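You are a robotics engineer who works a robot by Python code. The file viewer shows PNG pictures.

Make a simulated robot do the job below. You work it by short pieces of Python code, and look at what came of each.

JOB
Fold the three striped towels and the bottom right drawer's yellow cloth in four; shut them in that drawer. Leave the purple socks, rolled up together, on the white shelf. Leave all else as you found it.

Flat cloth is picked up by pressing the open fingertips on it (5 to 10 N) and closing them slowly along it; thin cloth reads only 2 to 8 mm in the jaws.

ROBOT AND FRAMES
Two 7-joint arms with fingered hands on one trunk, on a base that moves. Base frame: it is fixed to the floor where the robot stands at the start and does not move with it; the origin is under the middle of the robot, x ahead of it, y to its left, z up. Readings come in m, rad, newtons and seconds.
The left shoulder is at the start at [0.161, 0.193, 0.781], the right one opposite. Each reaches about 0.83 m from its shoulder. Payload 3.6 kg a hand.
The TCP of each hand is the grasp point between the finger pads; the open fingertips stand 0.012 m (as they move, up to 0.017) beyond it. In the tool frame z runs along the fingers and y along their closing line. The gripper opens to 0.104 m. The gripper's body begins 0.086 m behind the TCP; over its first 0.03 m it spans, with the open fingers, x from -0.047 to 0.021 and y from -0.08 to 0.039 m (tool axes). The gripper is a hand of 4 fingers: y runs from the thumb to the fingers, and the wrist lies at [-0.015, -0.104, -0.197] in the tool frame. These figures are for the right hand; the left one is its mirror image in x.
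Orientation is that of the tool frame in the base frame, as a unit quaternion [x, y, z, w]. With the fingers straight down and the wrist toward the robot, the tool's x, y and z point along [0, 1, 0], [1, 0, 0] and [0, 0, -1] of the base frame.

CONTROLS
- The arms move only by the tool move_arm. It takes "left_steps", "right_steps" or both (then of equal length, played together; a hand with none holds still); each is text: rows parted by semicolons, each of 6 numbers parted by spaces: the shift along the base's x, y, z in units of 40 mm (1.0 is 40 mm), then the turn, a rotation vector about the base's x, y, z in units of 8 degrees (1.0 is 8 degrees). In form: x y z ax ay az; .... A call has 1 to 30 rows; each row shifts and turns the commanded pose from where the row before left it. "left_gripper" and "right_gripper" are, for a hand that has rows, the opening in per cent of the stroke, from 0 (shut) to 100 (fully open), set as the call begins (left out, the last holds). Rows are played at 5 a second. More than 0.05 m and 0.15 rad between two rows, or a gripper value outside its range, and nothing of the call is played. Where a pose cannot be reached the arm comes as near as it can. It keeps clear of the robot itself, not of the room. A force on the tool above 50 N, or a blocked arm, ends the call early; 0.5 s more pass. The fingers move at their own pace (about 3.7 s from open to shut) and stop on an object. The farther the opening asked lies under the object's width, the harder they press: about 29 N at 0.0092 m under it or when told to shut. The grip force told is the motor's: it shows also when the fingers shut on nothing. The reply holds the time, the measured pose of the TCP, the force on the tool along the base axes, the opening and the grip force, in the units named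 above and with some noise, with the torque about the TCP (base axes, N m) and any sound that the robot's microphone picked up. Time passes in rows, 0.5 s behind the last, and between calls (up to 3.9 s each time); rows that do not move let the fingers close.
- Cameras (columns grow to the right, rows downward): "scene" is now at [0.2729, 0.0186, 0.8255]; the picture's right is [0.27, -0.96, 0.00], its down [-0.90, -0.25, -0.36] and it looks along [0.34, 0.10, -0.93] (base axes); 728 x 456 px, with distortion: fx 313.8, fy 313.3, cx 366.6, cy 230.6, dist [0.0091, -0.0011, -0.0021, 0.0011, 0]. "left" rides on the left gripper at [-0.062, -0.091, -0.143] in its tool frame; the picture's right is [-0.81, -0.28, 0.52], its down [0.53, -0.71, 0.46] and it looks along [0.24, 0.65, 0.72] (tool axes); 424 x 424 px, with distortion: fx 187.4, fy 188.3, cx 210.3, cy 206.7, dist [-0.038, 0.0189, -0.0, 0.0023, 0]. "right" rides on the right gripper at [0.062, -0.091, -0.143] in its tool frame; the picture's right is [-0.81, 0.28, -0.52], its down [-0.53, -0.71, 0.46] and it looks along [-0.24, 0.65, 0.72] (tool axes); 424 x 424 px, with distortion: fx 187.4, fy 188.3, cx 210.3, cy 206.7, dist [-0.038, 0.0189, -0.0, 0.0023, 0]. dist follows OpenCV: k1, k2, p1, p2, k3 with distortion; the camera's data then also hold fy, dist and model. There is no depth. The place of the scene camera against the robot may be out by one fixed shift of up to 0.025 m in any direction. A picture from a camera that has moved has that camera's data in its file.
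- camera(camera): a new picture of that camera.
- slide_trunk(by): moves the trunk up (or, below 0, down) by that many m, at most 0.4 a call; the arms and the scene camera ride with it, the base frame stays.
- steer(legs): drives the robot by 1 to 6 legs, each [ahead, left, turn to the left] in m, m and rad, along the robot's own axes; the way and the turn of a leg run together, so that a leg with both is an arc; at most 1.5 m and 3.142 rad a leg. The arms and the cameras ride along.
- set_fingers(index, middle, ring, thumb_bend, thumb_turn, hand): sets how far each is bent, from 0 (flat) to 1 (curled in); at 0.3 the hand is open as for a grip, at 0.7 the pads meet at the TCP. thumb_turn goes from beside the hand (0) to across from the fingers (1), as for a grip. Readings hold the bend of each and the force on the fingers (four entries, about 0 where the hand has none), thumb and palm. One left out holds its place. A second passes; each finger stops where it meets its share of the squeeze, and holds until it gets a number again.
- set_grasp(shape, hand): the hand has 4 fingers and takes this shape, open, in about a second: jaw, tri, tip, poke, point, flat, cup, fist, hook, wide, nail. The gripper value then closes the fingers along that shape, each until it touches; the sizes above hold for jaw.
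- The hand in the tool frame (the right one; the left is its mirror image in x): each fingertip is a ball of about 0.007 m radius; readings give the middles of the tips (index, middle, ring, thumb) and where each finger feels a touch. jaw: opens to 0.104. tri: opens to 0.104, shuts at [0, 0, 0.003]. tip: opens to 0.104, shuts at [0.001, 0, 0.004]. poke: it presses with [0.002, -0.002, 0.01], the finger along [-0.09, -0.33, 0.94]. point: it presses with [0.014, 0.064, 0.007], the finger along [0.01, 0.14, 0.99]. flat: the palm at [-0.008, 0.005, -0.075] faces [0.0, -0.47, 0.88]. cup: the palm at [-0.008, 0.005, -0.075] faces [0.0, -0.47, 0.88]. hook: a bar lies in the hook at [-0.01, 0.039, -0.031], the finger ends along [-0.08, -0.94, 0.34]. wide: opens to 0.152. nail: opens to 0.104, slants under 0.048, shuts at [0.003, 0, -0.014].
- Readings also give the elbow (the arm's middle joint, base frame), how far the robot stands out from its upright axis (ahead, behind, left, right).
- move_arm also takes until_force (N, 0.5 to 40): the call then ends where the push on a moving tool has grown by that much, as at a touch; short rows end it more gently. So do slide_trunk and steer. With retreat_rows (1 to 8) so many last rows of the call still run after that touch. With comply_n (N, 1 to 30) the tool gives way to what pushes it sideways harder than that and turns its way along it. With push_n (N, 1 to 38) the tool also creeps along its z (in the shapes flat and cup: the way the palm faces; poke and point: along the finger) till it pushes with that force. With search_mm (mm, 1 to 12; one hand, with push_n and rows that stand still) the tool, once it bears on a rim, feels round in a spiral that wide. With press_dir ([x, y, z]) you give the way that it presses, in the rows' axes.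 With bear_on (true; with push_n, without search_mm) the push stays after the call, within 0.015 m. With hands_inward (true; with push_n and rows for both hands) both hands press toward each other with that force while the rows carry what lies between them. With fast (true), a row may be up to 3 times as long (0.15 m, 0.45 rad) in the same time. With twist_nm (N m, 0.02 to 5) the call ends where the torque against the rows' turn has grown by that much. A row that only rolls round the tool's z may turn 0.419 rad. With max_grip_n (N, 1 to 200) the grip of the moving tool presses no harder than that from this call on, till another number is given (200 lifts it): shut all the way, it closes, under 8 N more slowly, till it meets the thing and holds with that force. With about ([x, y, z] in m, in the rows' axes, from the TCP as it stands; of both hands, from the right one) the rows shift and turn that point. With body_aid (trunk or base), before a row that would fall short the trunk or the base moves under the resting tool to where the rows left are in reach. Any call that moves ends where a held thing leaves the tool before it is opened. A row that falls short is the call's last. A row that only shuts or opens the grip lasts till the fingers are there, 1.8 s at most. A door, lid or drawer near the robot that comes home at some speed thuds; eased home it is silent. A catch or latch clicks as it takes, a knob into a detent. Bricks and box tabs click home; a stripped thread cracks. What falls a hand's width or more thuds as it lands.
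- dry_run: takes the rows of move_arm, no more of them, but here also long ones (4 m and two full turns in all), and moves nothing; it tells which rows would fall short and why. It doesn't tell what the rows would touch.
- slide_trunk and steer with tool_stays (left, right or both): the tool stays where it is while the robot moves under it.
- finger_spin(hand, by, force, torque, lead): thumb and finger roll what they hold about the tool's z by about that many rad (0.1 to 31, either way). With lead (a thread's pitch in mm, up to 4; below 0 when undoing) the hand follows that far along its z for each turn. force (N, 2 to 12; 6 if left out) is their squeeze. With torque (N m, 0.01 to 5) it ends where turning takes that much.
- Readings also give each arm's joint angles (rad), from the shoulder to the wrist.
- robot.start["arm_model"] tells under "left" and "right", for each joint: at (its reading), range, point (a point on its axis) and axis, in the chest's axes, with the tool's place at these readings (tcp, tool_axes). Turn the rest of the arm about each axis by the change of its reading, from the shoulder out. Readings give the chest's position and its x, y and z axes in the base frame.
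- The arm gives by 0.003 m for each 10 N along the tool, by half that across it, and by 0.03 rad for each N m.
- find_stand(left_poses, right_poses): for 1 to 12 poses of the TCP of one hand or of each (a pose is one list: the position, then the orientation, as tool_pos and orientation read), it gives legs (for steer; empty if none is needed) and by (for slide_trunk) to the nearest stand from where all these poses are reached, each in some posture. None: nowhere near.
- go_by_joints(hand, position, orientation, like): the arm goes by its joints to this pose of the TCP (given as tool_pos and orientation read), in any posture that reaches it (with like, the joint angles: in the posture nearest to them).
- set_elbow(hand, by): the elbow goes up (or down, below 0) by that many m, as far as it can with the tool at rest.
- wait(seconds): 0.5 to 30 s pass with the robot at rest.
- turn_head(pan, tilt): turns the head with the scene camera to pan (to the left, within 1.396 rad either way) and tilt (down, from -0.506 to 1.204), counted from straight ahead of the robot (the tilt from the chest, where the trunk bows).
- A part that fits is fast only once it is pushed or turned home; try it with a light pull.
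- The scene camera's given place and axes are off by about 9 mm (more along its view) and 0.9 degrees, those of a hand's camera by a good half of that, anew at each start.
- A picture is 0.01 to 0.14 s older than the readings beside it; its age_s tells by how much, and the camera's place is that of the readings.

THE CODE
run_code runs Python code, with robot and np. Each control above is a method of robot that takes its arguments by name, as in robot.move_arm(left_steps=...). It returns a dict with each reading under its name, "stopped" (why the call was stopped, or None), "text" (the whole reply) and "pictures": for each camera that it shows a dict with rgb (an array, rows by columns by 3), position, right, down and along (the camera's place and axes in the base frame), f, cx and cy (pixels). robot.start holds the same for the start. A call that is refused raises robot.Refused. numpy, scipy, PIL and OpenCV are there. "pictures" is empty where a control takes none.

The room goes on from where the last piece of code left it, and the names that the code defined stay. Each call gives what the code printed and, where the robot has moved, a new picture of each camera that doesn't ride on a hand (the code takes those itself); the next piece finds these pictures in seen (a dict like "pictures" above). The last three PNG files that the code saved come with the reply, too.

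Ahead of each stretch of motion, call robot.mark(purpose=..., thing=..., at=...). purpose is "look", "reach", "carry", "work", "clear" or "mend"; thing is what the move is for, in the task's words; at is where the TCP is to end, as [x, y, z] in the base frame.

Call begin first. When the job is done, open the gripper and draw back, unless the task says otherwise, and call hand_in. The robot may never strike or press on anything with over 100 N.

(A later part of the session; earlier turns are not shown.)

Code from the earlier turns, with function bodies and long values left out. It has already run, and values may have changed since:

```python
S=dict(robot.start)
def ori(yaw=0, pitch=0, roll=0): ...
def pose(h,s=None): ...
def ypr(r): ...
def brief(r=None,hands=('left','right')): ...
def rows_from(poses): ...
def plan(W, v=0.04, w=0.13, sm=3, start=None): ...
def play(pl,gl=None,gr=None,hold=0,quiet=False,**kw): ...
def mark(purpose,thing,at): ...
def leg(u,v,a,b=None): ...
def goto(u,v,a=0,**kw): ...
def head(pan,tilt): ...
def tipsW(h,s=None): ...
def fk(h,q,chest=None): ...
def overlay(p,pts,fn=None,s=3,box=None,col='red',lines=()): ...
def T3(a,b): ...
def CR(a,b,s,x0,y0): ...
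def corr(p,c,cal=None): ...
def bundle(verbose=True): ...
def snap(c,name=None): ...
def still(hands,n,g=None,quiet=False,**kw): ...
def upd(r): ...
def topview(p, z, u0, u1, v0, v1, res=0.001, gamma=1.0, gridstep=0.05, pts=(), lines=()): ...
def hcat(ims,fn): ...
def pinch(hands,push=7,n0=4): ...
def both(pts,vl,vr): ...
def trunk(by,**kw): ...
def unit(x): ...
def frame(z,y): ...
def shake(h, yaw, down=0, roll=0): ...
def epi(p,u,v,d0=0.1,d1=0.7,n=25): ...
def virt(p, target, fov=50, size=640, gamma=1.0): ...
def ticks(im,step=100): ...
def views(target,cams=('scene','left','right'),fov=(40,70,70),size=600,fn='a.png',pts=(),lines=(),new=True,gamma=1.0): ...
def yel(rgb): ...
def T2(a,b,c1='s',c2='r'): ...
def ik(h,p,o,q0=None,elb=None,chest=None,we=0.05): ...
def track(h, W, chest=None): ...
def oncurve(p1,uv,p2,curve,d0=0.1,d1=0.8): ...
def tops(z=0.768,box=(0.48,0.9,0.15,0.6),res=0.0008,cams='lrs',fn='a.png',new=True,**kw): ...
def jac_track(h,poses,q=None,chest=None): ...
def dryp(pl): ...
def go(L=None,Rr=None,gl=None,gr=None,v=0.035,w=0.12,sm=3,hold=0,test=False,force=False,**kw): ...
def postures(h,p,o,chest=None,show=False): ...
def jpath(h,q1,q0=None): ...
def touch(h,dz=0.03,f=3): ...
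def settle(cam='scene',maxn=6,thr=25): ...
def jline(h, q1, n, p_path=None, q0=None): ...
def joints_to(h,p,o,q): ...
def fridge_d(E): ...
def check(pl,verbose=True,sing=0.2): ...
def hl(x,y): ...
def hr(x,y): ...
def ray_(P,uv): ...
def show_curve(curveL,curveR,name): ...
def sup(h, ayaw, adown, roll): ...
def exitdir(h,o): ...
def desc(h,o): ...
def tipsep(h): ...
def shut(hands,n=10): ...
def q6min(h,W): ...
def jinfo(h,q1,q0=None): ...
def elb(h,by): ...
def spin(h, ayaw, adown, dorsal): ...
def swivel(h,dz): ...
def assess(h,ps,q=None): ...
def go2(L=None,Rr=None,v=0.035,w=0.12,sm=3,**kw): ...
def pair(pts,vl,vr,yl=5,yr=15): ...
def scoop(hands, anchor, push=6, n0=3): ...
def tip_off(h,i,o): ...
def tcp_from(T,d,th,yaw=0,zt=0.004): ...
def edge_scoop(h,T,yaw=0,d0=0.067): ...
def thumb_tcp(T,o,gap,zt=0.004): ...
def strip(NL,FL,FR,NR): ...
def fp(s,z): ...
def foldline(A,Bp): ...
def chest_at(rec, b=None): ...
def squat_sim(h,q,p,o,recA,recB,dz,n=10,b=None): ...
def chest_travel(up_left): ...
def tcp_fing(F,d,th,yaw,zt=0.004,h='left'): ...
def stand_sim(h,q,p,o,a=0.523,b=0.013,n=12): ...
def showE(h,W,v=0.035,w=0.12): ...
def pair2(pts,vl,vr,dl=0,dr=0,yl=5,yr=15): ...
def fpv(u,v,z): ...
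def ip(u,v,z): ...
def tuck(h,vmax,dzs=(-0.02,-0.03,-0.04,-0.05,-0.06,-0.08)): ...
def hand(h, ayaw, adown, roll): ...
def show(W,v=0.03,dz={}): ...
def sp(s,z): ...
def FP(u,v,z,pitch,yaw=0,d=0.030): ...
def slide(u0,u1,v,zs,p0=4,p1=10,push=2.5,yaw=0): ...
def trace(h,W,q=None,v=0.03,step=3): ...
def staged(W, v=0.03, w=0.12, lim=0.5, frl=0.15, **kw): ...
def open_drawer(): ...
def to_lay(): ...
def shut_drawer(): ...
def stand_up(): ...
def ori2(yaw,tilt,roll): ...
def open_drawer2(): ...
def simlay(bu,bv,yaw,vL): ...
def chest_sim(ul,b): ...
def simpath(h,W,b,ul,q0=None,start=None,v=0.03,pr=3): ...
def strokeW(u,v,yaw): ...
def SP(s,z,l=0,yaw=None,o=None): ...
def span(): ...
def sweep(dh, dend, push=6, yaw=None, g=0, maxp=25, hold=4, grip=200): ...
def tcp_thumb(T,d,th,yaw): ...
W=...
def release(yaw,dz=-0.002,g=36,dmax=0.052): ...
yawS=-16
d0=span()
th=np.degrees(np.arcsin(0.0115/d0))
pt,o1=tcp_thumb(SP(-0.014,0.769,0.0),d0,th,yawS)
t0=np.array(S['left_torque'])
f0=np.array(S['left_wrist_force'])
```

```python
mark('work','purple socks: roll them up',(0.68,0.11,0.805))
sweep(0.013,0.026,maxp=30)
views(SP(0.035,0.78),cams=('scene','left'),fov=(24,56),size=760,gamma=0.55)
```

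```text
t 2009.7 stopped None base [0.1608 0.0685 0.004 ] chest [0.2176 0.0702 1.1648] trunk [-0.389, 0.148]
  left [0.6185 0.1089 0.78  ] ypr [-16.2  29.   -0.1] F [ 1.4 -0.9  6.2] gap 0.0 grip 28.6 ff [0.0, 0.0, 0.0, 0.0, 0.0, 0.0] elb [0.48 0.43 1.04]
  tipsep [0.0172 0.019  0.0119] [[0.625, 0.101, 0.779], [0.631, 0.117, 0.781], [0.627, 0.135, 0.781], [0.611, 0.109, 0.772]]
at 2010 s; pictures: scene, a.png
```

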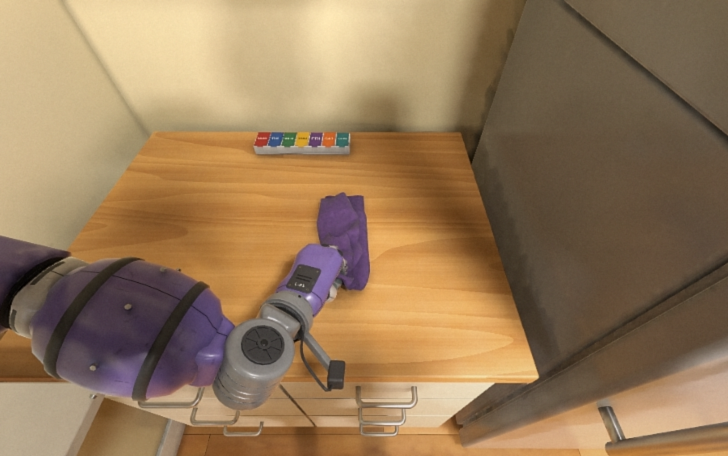

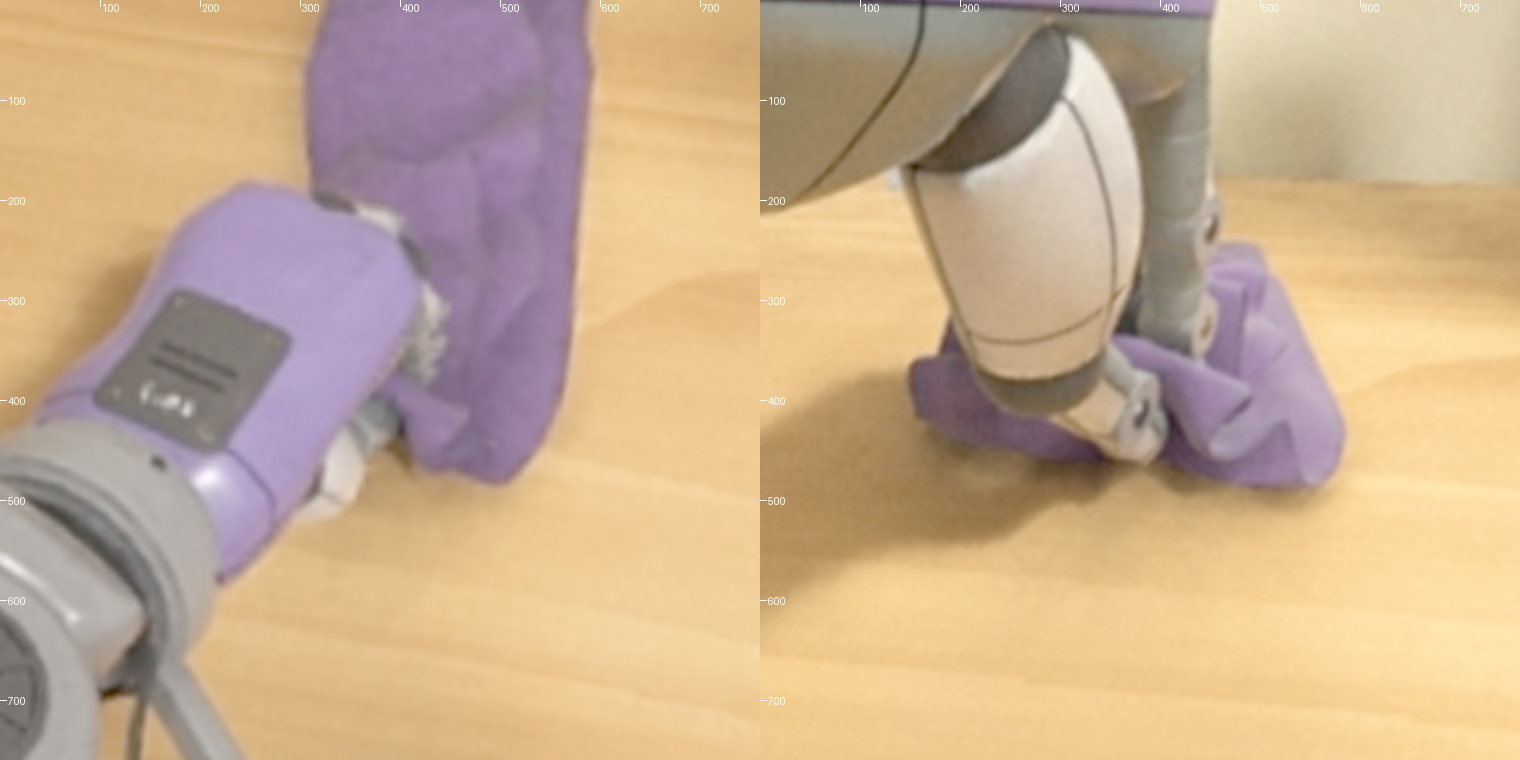

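```python
W=[((0.613,0.11,0.802),ori(-16,22,0)),((0.585,0.114,0.822),ori(-15,14,0)),((0.568,0.116,0.828),ori(-14,8,0)),((0.60,0.113,0.84),ori(-10,-8,0))]
W2=[((0.643,0.11,0.835),ori(-6,-21,0)),((0.672,0.108,0.813),ori(-3,-32,0))]
if go(L=W+W2,test=True):
    go(L=W,v=0.009,w=0.07,sm=2,hold=1); print('leant' in S['text'],tipsep('left'))
    views((0.63,0.11,0.79),cams=('scene','left'),fov=(30,64),size=760,gamma=0.55)
```

```text
l q [ 2.    0.37 -1.84  1.44  1.45 -1.22  1.06] |q6|>1.19 m j4 0.16 elb [0.53 0.35 1.12] vmax 0.44 zmin 1.05 
test True True
  l q [ 2.04  0.6  -1.91  2.16  0.81 -1.26  1.58] |q6|>1.26 m j4 0.13 elb [0.51 0.42 1.13] vmax 0.44 zmin 1.04 
t 2014.1 stopped None base [0.1608 0.0685 0.004 ] chest [0.2183 0.0704 1.1644] trunk [-0.389, 0.148]
  left [0.5997 0.1138 0.8365] ypr [-10.1  -8.6   0.2] F [ 0.3  1.  -1. ] gap 0.0 grip 29.2 ff [0.0, 0.0, 0.0, 0.0, 0.0, 0.0] elb [0.51 0.42 1.13]
False [0.0167 0.0162 0.0094]
at 2014 s; pictures: scene, a.png
```

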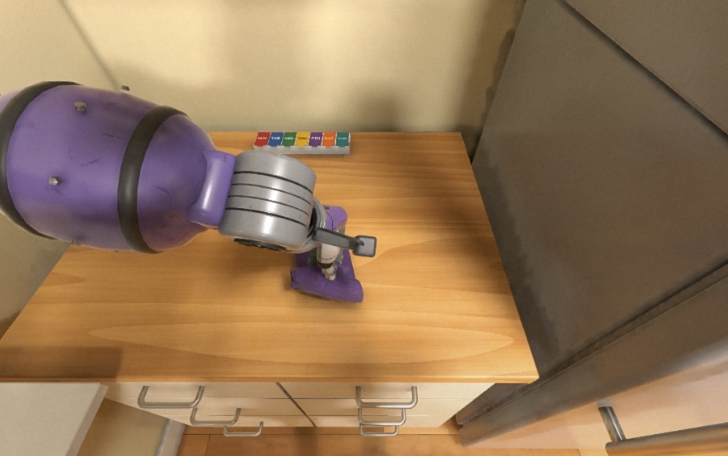

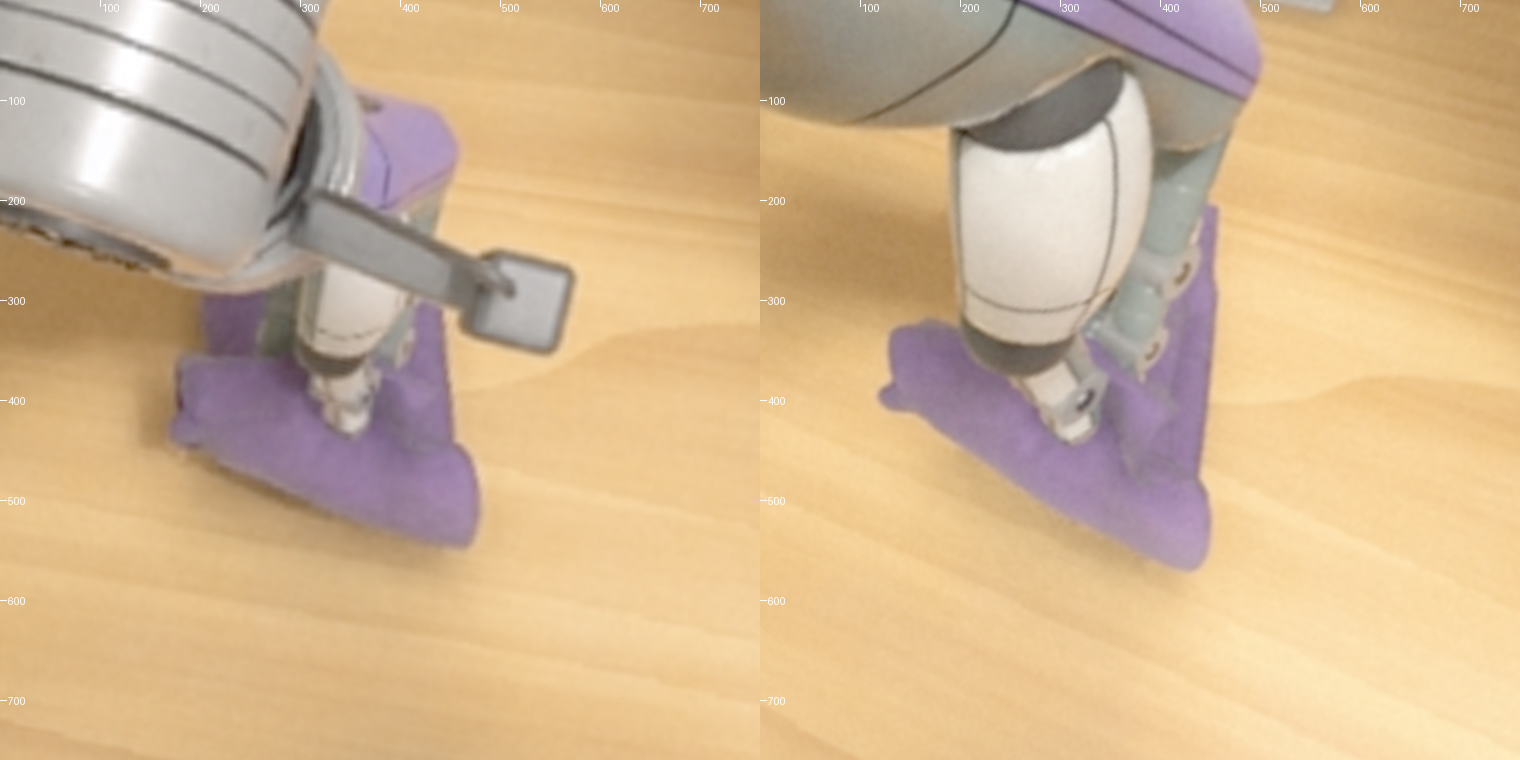

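```python
tops(0.77,box=(0.54,0.86,0.0,0.24),res=0.0005,cams='sl',fn='b.png',new=False)
W2=[((0.638,0.115,0.833),ori(-4,-21,0)),((0.664,0.116,0.812),ori(3,-32,0))]
go(L=W2,v=0.008,w=0.07,sm=2,hold=1); print('leant' in S['text'],tipsep('left'),tipsW('left').round(3).tolist())
views((0.65,0.12,0.79),cams=('scene','left'),fov=(28,60),size=760,gamma=0.55)
```

```text
l q [ 1.98  0.42 -1.81  1.51  1.41 -1.25  1.18] |q6|>1.22 m j4 0.39 elb [0.53 0.37 1.12] vmax 0.42 zmin 1.12 
t 2016.7 stopped None base [0.1608 0.0685 0.004 ] chest [0.218  0.0703 1.1649] trunk [-0.389, 0.148]
  left [0.6634 0.1163 0.8121] ypr [  3.  -31.9  -0. ] F [ 0.   0.9 -0.8] gap 0.0 grip 29.4 ff [0.0, 0.1, 0.1, 0.1, 0.1, 0.1] elb [0.53 0.37 1.12]
False [0.0167 0.0162 0.0094] [[0.665, 0.109, 0.805], [0.664, 0.124, 0.806], [0.661, 0.144, 0.815], [0.652, 0.113, 0.815]]
at 2017 s; pictures: scene, b.png, a.png
```

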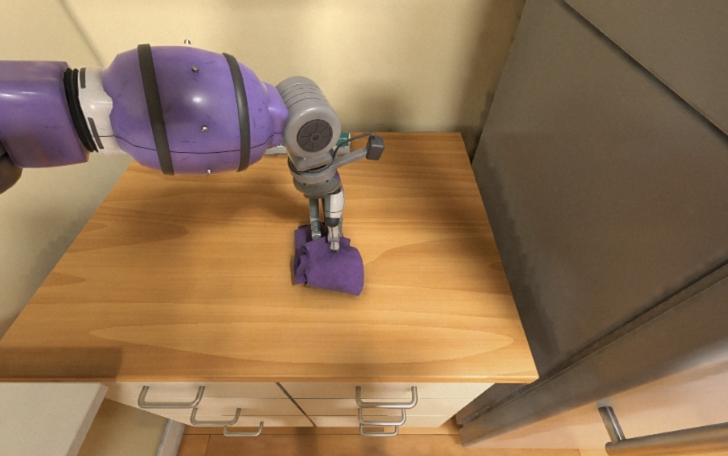

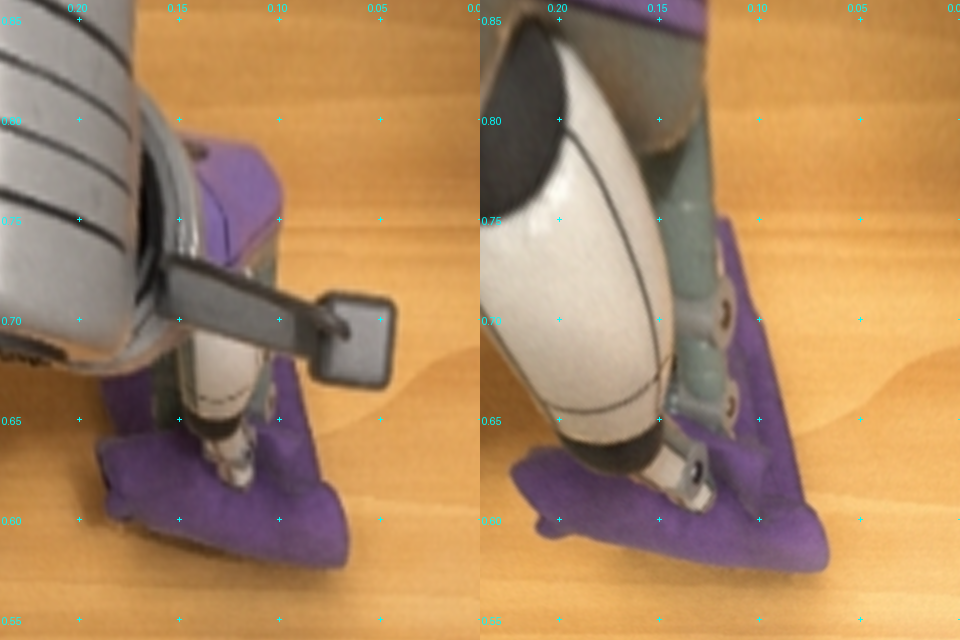

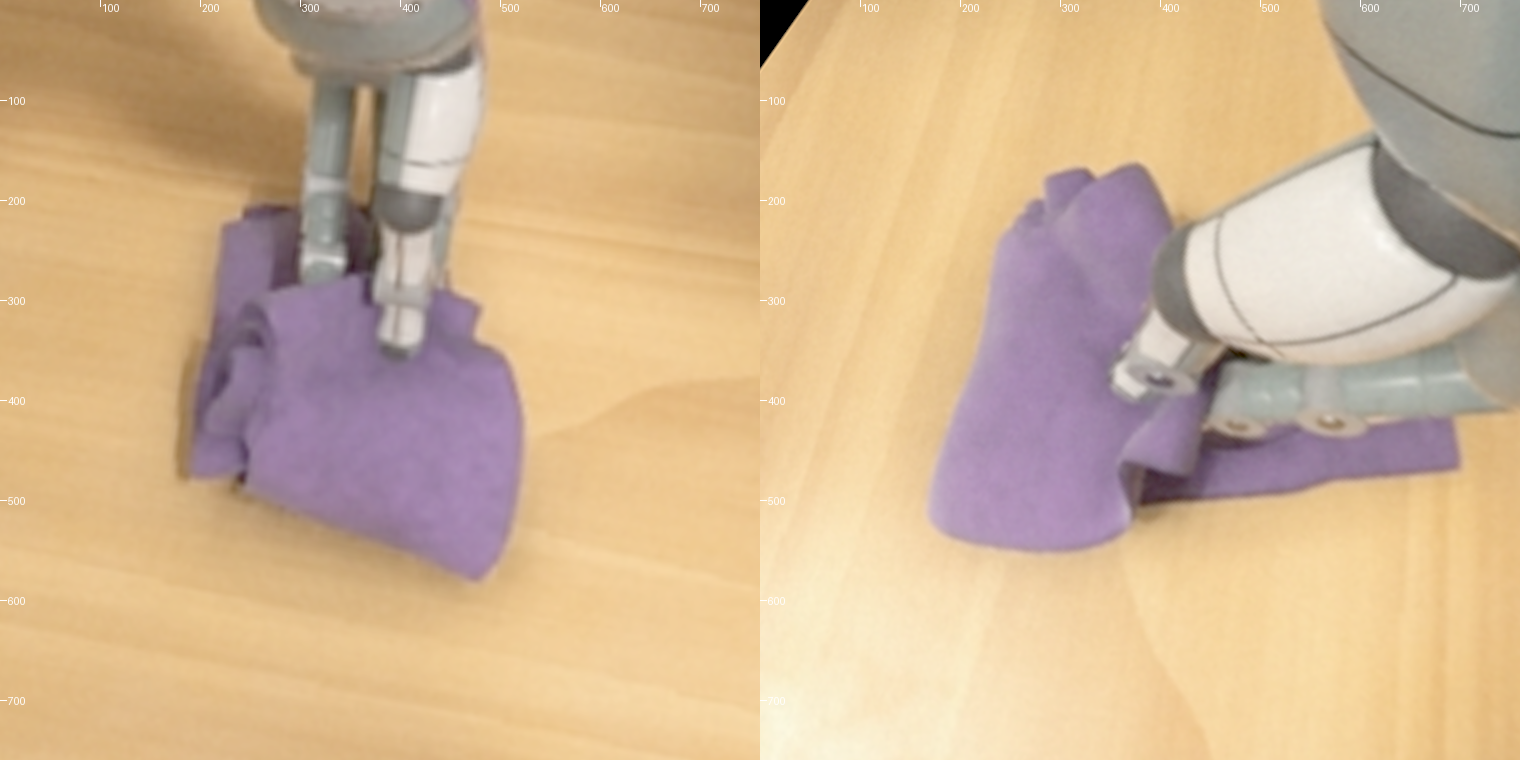

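```python
W=[((0.671,0.135,0.803),ori(11,-33,0))]
if go(L=W,test=True):
    go(L=W,v=0.005,w=0.05,sm=2,hold=1)
    views((0.65,0.13,0.79),cams=('scene','left'),fov=(28,60),size=600,gamma=0.55,fn='c.png')
    release(11,dz=-0.001)
    go(L=[((0.645,0.135,0.865),ori(0,12,0))],v=0.014,gl=55)
    views((0.66,0.13,0.78),cams=('scene','left'),fov=(28,60),size=760,gamma=0.55)
    tops(0.775,box=(0.54,0.82,0.02,0.24),res=0.0005,cams='sl',fn='b.png',new=False)
```

```text
l q [ 1.96  0.46 -1.81  1.48  1.42 -1.25  1.26] |q6|>1.25 m j3 0.75 elb [0.52 0.38 1.11] vmax 0.38 zmin 1.11 
test True True
  l q [ 1.96  0.46 -1.81  1.48  1.42 -1.25  1.26] |q6|>1.25 m j3 0.75 elb [0.52 0.38 1.11] vmax 0.38 zmin 1.11 
t 2019.4 stopped None base [0.1608 0.0685 0.004 ] chest [0.218  0.0704 1.1649] trunk [-0.389, 0.148]
  left [0.6713 0.135  0.8033] ypr [ 11.1 -32.8  -0. ] F [-0.4  0.8 -0.9] gap 0.0 grip 28.9 ff [0.0, 0.1, 0.0, 0.0, 0.1, 0.1] elb [0.52 0.38 1.11]
  l q [ 2.03  0.51 -1.97  1.99  0.52 -1.42  1.94] |q6|>1.20 m j4 0.53 elb [0.52 0.39 1.13] vmax 0.39 zmin 1.12 
t 2023.1 stopped None base [0.1608 0.0685 0.004 ] chest [0.218  0.0704 1.165 ] trunk [-0.389, 0.148]
  left [0.6968 0.1399 0.8421] ypr [11.   9.9 -0.2] F [ 0.8  0.3 -0.5] gap 0.0364 grip 0.1 ff [0.0, 0.0, 0.0, 0.1, 0.0, 0.0] elb [0.52 0.39 1.13]
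  l q [ 2.09  0.6  -2.04  2.25  0.42 -1.43  1.93] |q6|>1.41 m j4 0.27 elb [0.51 0.42 1.15] vmax 0.42 zmin 1.13 
t 2024.8 stopped None base [0.1608 0.0685 0.004 ] chest [0.218  0.0704 1.1651] trunk [-0.389, 0.148]
  left [0.6453 0.1352 0.8651] ypr [-0.  11.9  0.2] F [ 1.2  0.6 -0.1] gap 0.0564 grip 0.1 ff [0.1, 0.0, 0.0, 0.0, 0.0, 0.0] elb [0.51 0.42 1.15]
at 2025 s; pictures: scene, c.png, a.png, b.png
```

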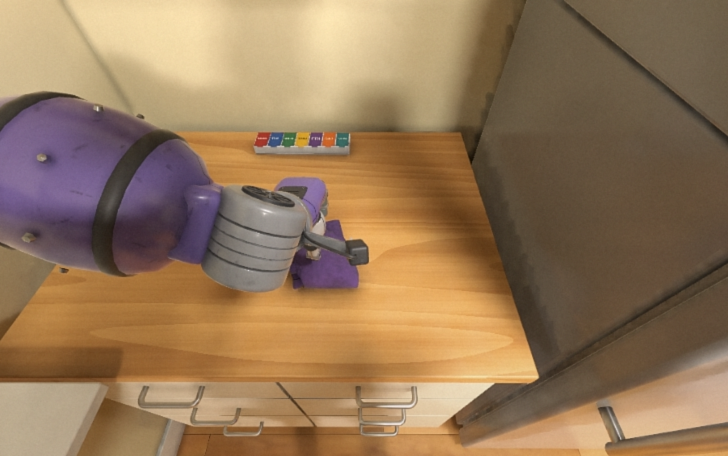

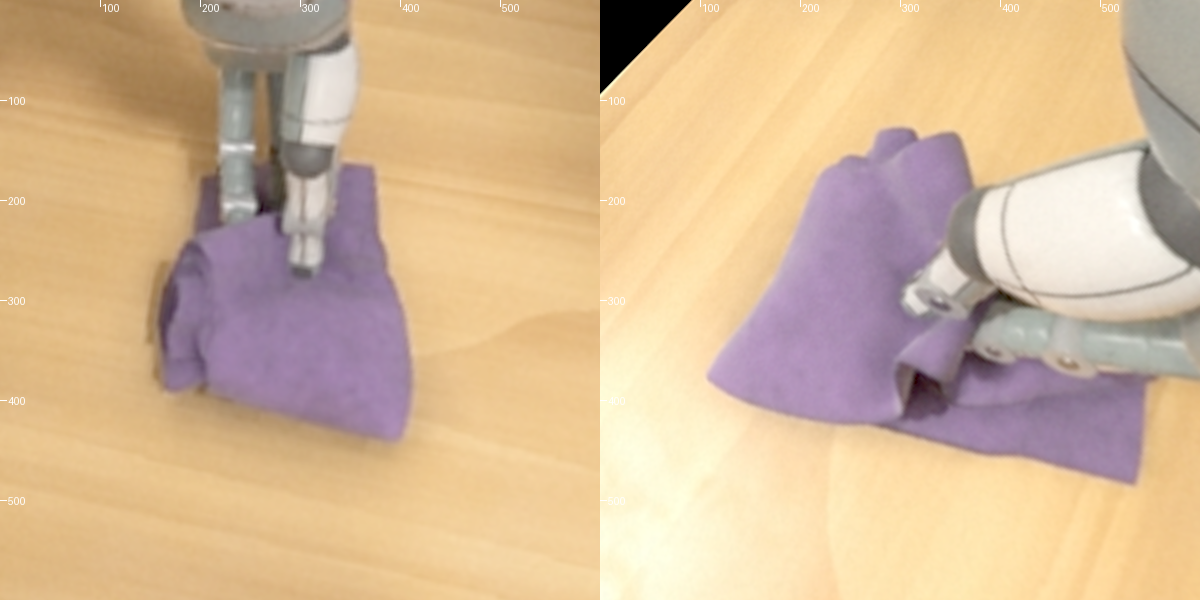

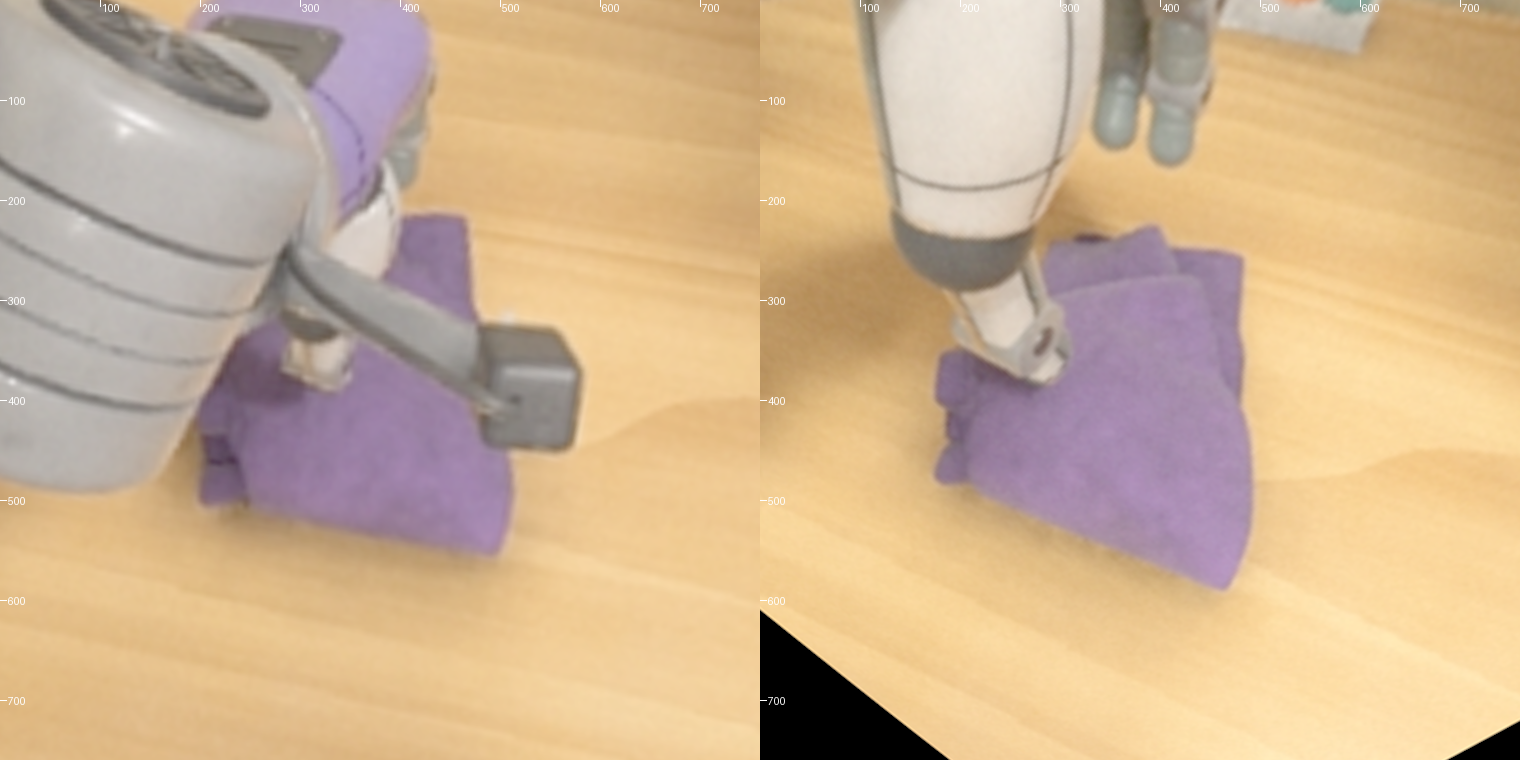

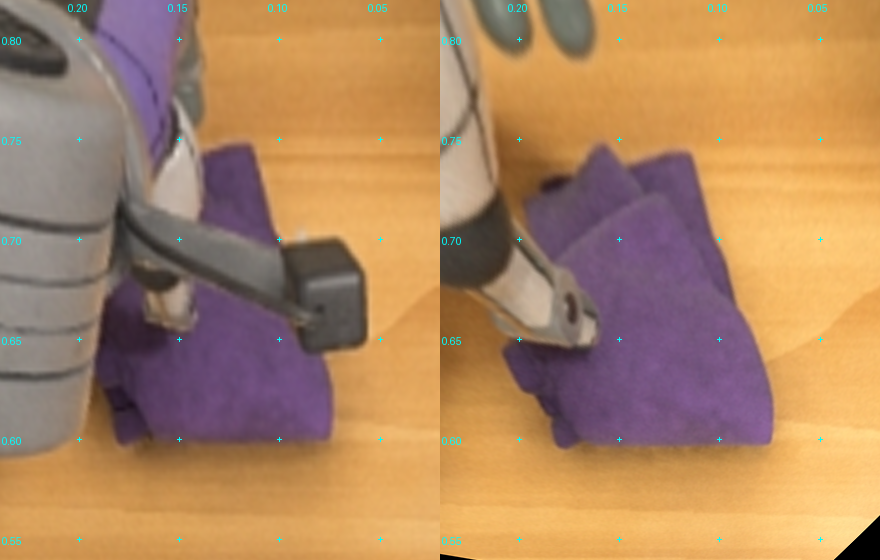

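```python
N0=np.array([0.597,0.132]); yawS=5
mark('reach','purple socks, roll',SP(0.018,0.78))
d0=0.066; th=np.degrees(np.arcsin(0.015/d0)); pt,o1=tcp_thumb(SP(-0.014,0.769,0.0),d0,th,yawS); print(d0,th)
go(L=[(pt+[0.004,0,0.06],o1),(pt+[0,0,0.04],o1)],v=0.01,gl=51)
print(span())
t0=np.array(S['left_torque']); f0=np.array(S['left_wrist_force'])
r=play(plan({'left':[(pt+[0,0,0.02],o1),(pt-[0,0,0.006],o1)]},0.004,0.1,1),until_force=3,quiet=True)
still(['left'],3,push_n=6)
print(tipsW('left').round(3).tolist(),np.array(S['left_torque'])-t0,np.array(S['left_wrist_force'])-f0)
views(SP(0.04,0.775),cams=('scene','left'),fov=(26,60),size=700,gamma=0.55)
```

```text
0.066 13.136558786944853
  l q [ 1.96  0.52 -2.1   2.25  0.29 -1.59  2.09] |q6|>1.44 m j4 0.24 elb [0.52 0.4  1.11] vmax 0.42 zmin 1.11 
t 2026.7 stopped None base [0.1608 0.0685 0.004 ] chest [0.2181 0.0704 1.1647] trunk [-0.389, 0.148]
  left [0.615  0.1328 0.8192] ypr [ 5.1 13.4 -0. ] F [ 1.1  0.7 -0.5] gap 0.0528 grip 0.1 ff [0.1, 0.0, 0.1, 0.0, 0.1, 0.0] elb [0.51 0.4  1.1 ]
0.06811616915241203
t 2030.6 stopped None base [0.1608 0.0685 0.004 ] chest [0.2178 0.0703 1.1649] trunk [-0.389, 0.147]
  left [0.6142 0.1332 0.7824] ypr [ 5.1 13.1 -0.1] F [1.2 0.9 3.4] gap 0.053 grip 0.0 ff [0.0, 0.0, 0.0, 0.0, 0.0, 0.0] elb [0.51 0.39 1.08]
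[[0.648, 0.13, 0.787], [0.646, 0.147, 0.787], [0.645, 0.163, 0.79], [0.581, 0.131, 0.772]] [ 0.08 -0.11  0.03] [0.1 0.3 3.9]
at 2031 s; pictures: scene, a.png
```

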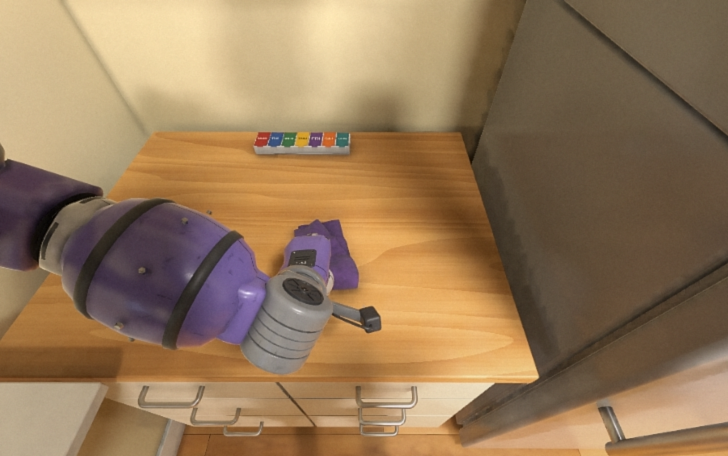

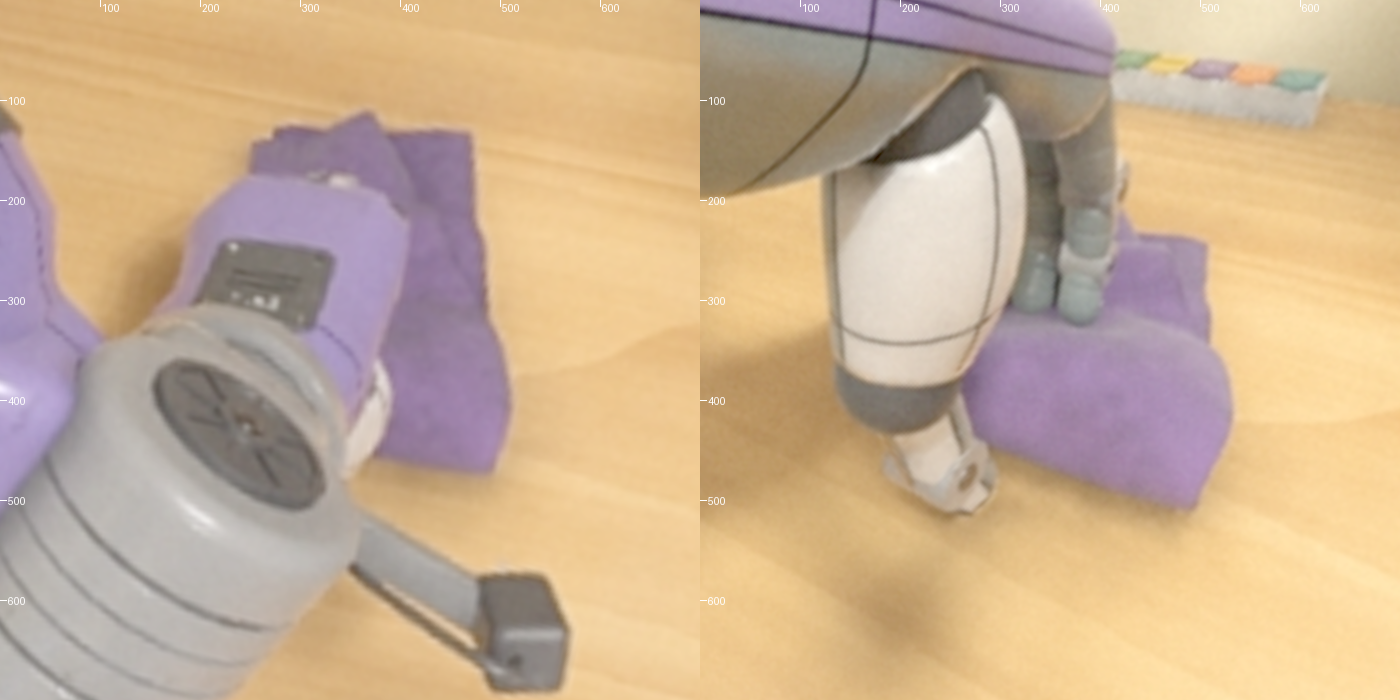

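```python
print(brief())
```

```text
t 2030.6 stopped None base [0.1608 0.0685 0.004 ] chest [0.2178 0.0703 1.1649] trunk [-0.389, 0.147]
  left [0.6142 0.1332 0.7824] ypr [ 5.1 13.1 -0.1] F [1.2 0.9 3.4] gap 0.053 grip 0.0 ff [0.0, 0.0, 0.0, 0.0, 0.0, 0.0] elb [0.51 0.39 1.08]
  right [ 0.1808 -0.2898  0.5108] ypr [  4.9 -34.4  -0. ] F [ 0.2 -1.1 -2.5] gap 0.058 grip 0.1 ff [0.0, 0.1, 0.1, 0.1, 0.0, 0.0] elb [ 0.07 -0.33  0.99]
None
at 2031 s; pictures: none, as the robot has not moved
```

```python
views((0.64,0.135,0.78),cams=('scene','left'),fov=(40,70),size=800,gamma=0.8,fn='a.png')
tops(0.775,(0.5,0.85,0.0,0.3),0.0005,cams='sl',fn='b.png',new=False)
print(tipsW('left').round(3))
```

```text
[[0.648 0.13  0.787]
 [0.646 0.147 0.787]
 [0.645 0.163 0.79 ]
 [0.581 0.131 0.772]]
at 2031 s; pictures: a.png, b.png
```

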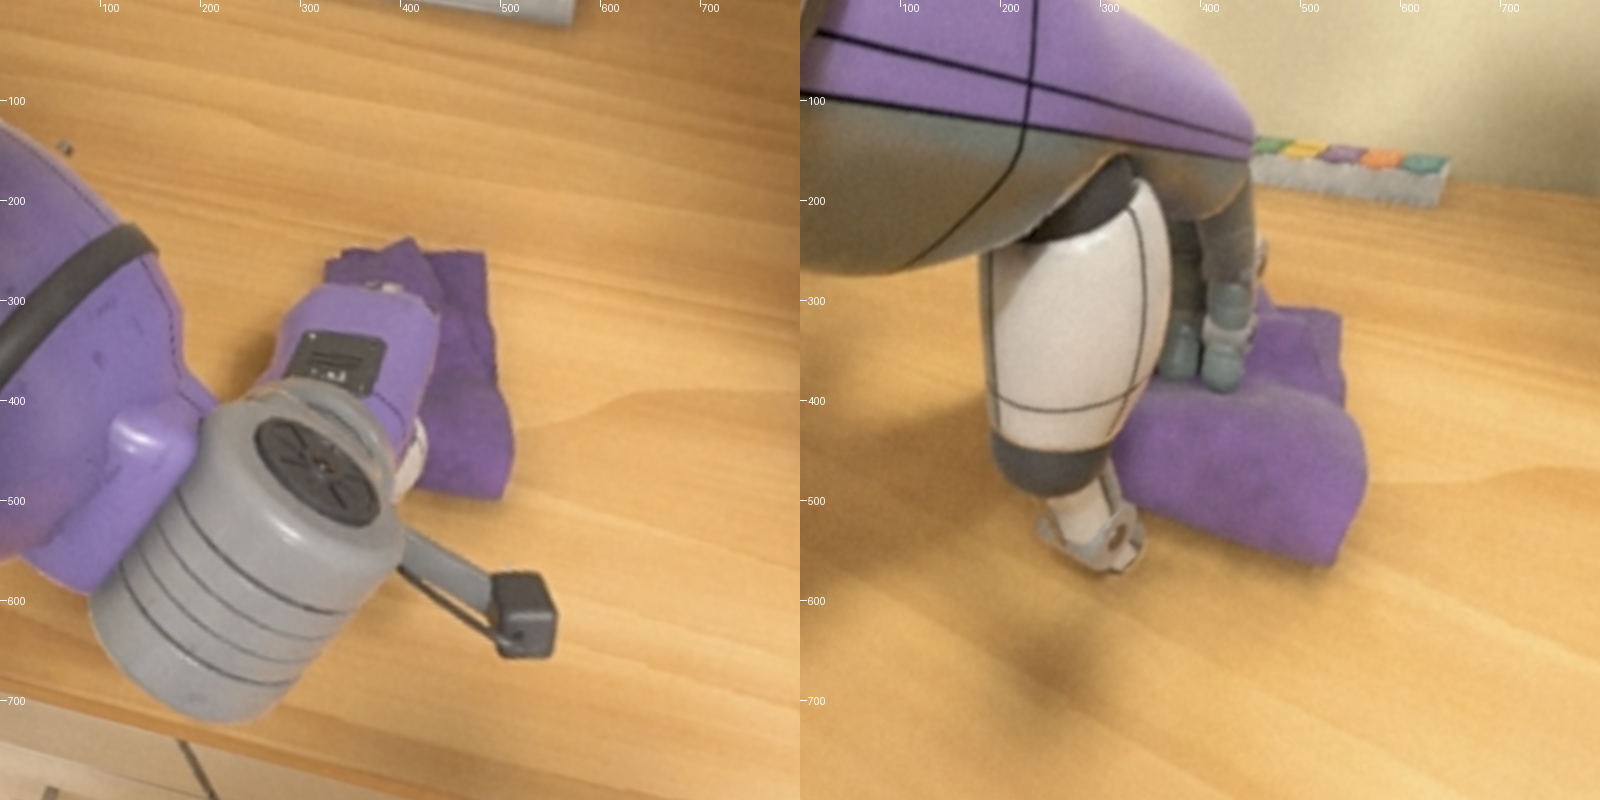

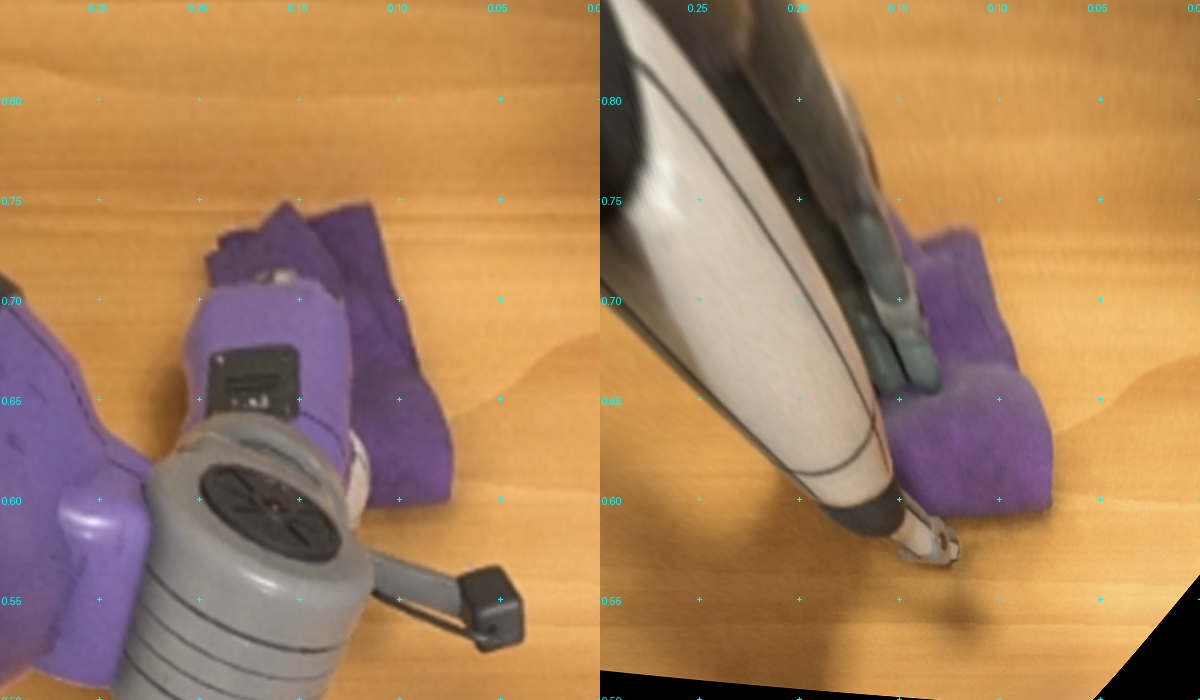

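```python
mark('work','purple socks (roll up, last turn)',(0.635,0.135,0.779))
sweep(0.018,0.029,maxp=32)
print(S['text'][:600])
views((0.64,0.135,0.78),cams=('scene','left'),fov=(40,70),size=800,gamma=0.8,fn='a.png')
```

```text
t 2033.5 stopped None base [0.1608 0.0685 0.004 ] chest [0.2176 0.0705 1.165 ] trunk [-0.389, 0.147]
  left [0.6345 0.1353 0.7843] ypr [ 5.  32.1  0.2] F [2.9 0.1 9.1] gap 0.0096 grip 29.3 ff [0.0, 0.0, 0.0, 0.1, 0.0, 0.0] elb [0.51 0.37 1.05]
  tipsep [0.0256 0.0242 0.0204] [[0.647, 0.13, 0.786], [0.644, 0.147, 0.786], [0.637, 0.164, 0.787], [0.624, 0.133, 0.775]]
t: 2033.5
left_tool_pos: [0.6101, 0.2207, 0.7843]
left_orientation: [0.6, 0.751, 0.217, 0.171]
left_wrist_force: [2.9, 0.5, 9.1]
left_mean force: [1.61, 0.43, 7.16]
left_torque: [0.07, -0.02, 0.02]
left_finger_gap: 0.0096
left_grasp_force: 29.3
left_shape: jaw
left_bend: [0.65, 0.68, 0.7, 0.63, 1.0]
left_finger forces: [0.0, 0.0, 0.0, 0.1, 0.0, 0.0]
left_fingertips: [[-0.0067, 0.011, 0.0043], [0.0104, 0.0096, 0.0041], [0.0283, 0.0058, 0.0009], [-0.0012, -0.0146, 0.0024]]
left_joint angles: [1.77, 0.419, -2.244, 2.075, -0.164, -1.773, 2.199]
left_elbow: [0.4549, 0.435, 1.048]
right_tool_pos: [0
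at 2034 s; pictures: scene, a.png
```

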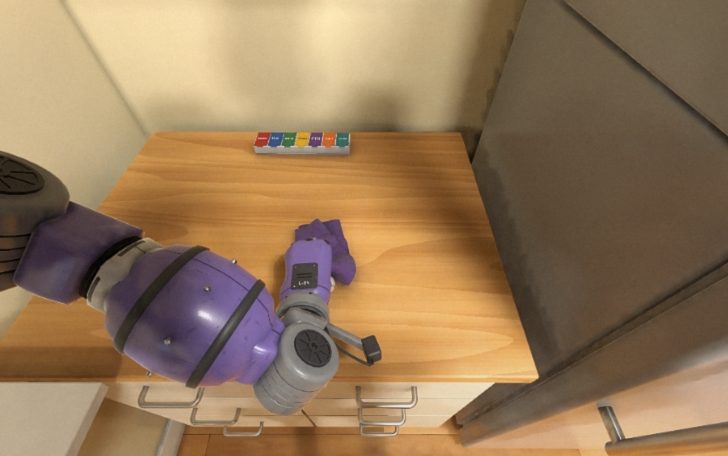

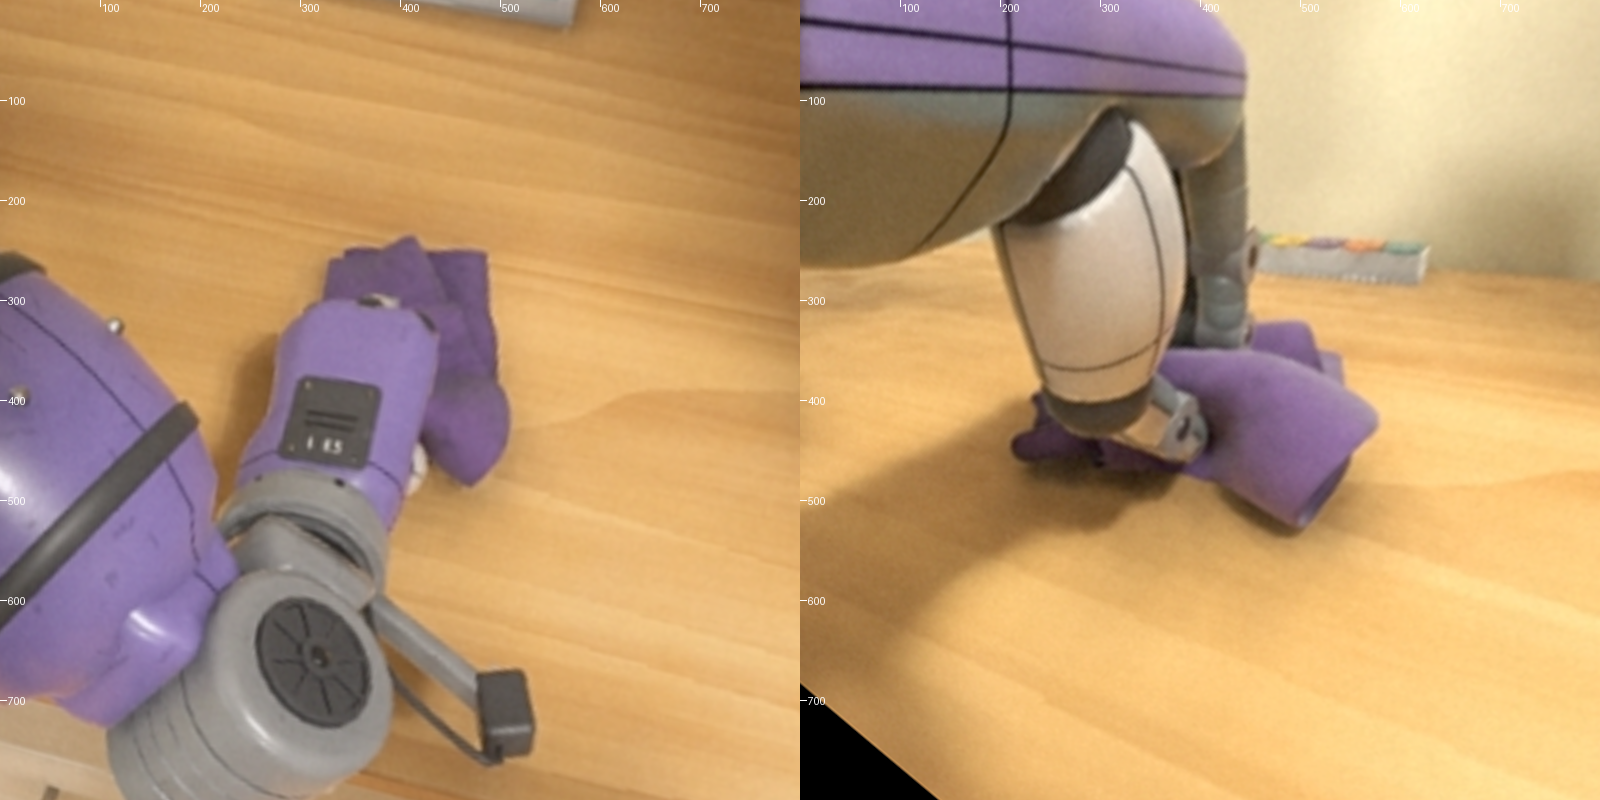

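```python
brief(); print(tipsW('left').round(3), tipsep('left'))
views((0.64,0.135,0.78),cams=('scene','left'),fov=(35,60),size=900,gamma=0.7,fn='a.png')
```

```text
t 2033.5 stopped None base [0.1608 0.0685 0.004 ] chest [0.2176 0.0705 1.165 ] trunk [-0.389, 0.147]
  left [0.6345 0.1353 0.7843] ypr [ 5.  32.1  0.2] F [2.9 0.1 9.1] gap 0.0096 grip 29.3 ff [0.0, 0.0, 0.0, 0.1, 0.0, 0.0] elb [0.51 0.37 1.05]
  right [ 0.1807 -0.2897  0.5108] ypr [  4.9 -34.4  -0. ] F [ 0.2 -1.  -2.5] gap 0.058 grip 0.0 ff [0.0, 0.1, 0.1, 0.1, 0.0, 0.0] elb [ 0.07 -0.33  0.99]
[[0.647 0.13  0.786]
 [0.644 0.147 0.786]
 [0.637 0.164 0.787]
 [0.624 0.133 0.775]] [0.0256 0.0242 0.0204]
at 2039 s; pictures: a.png
```

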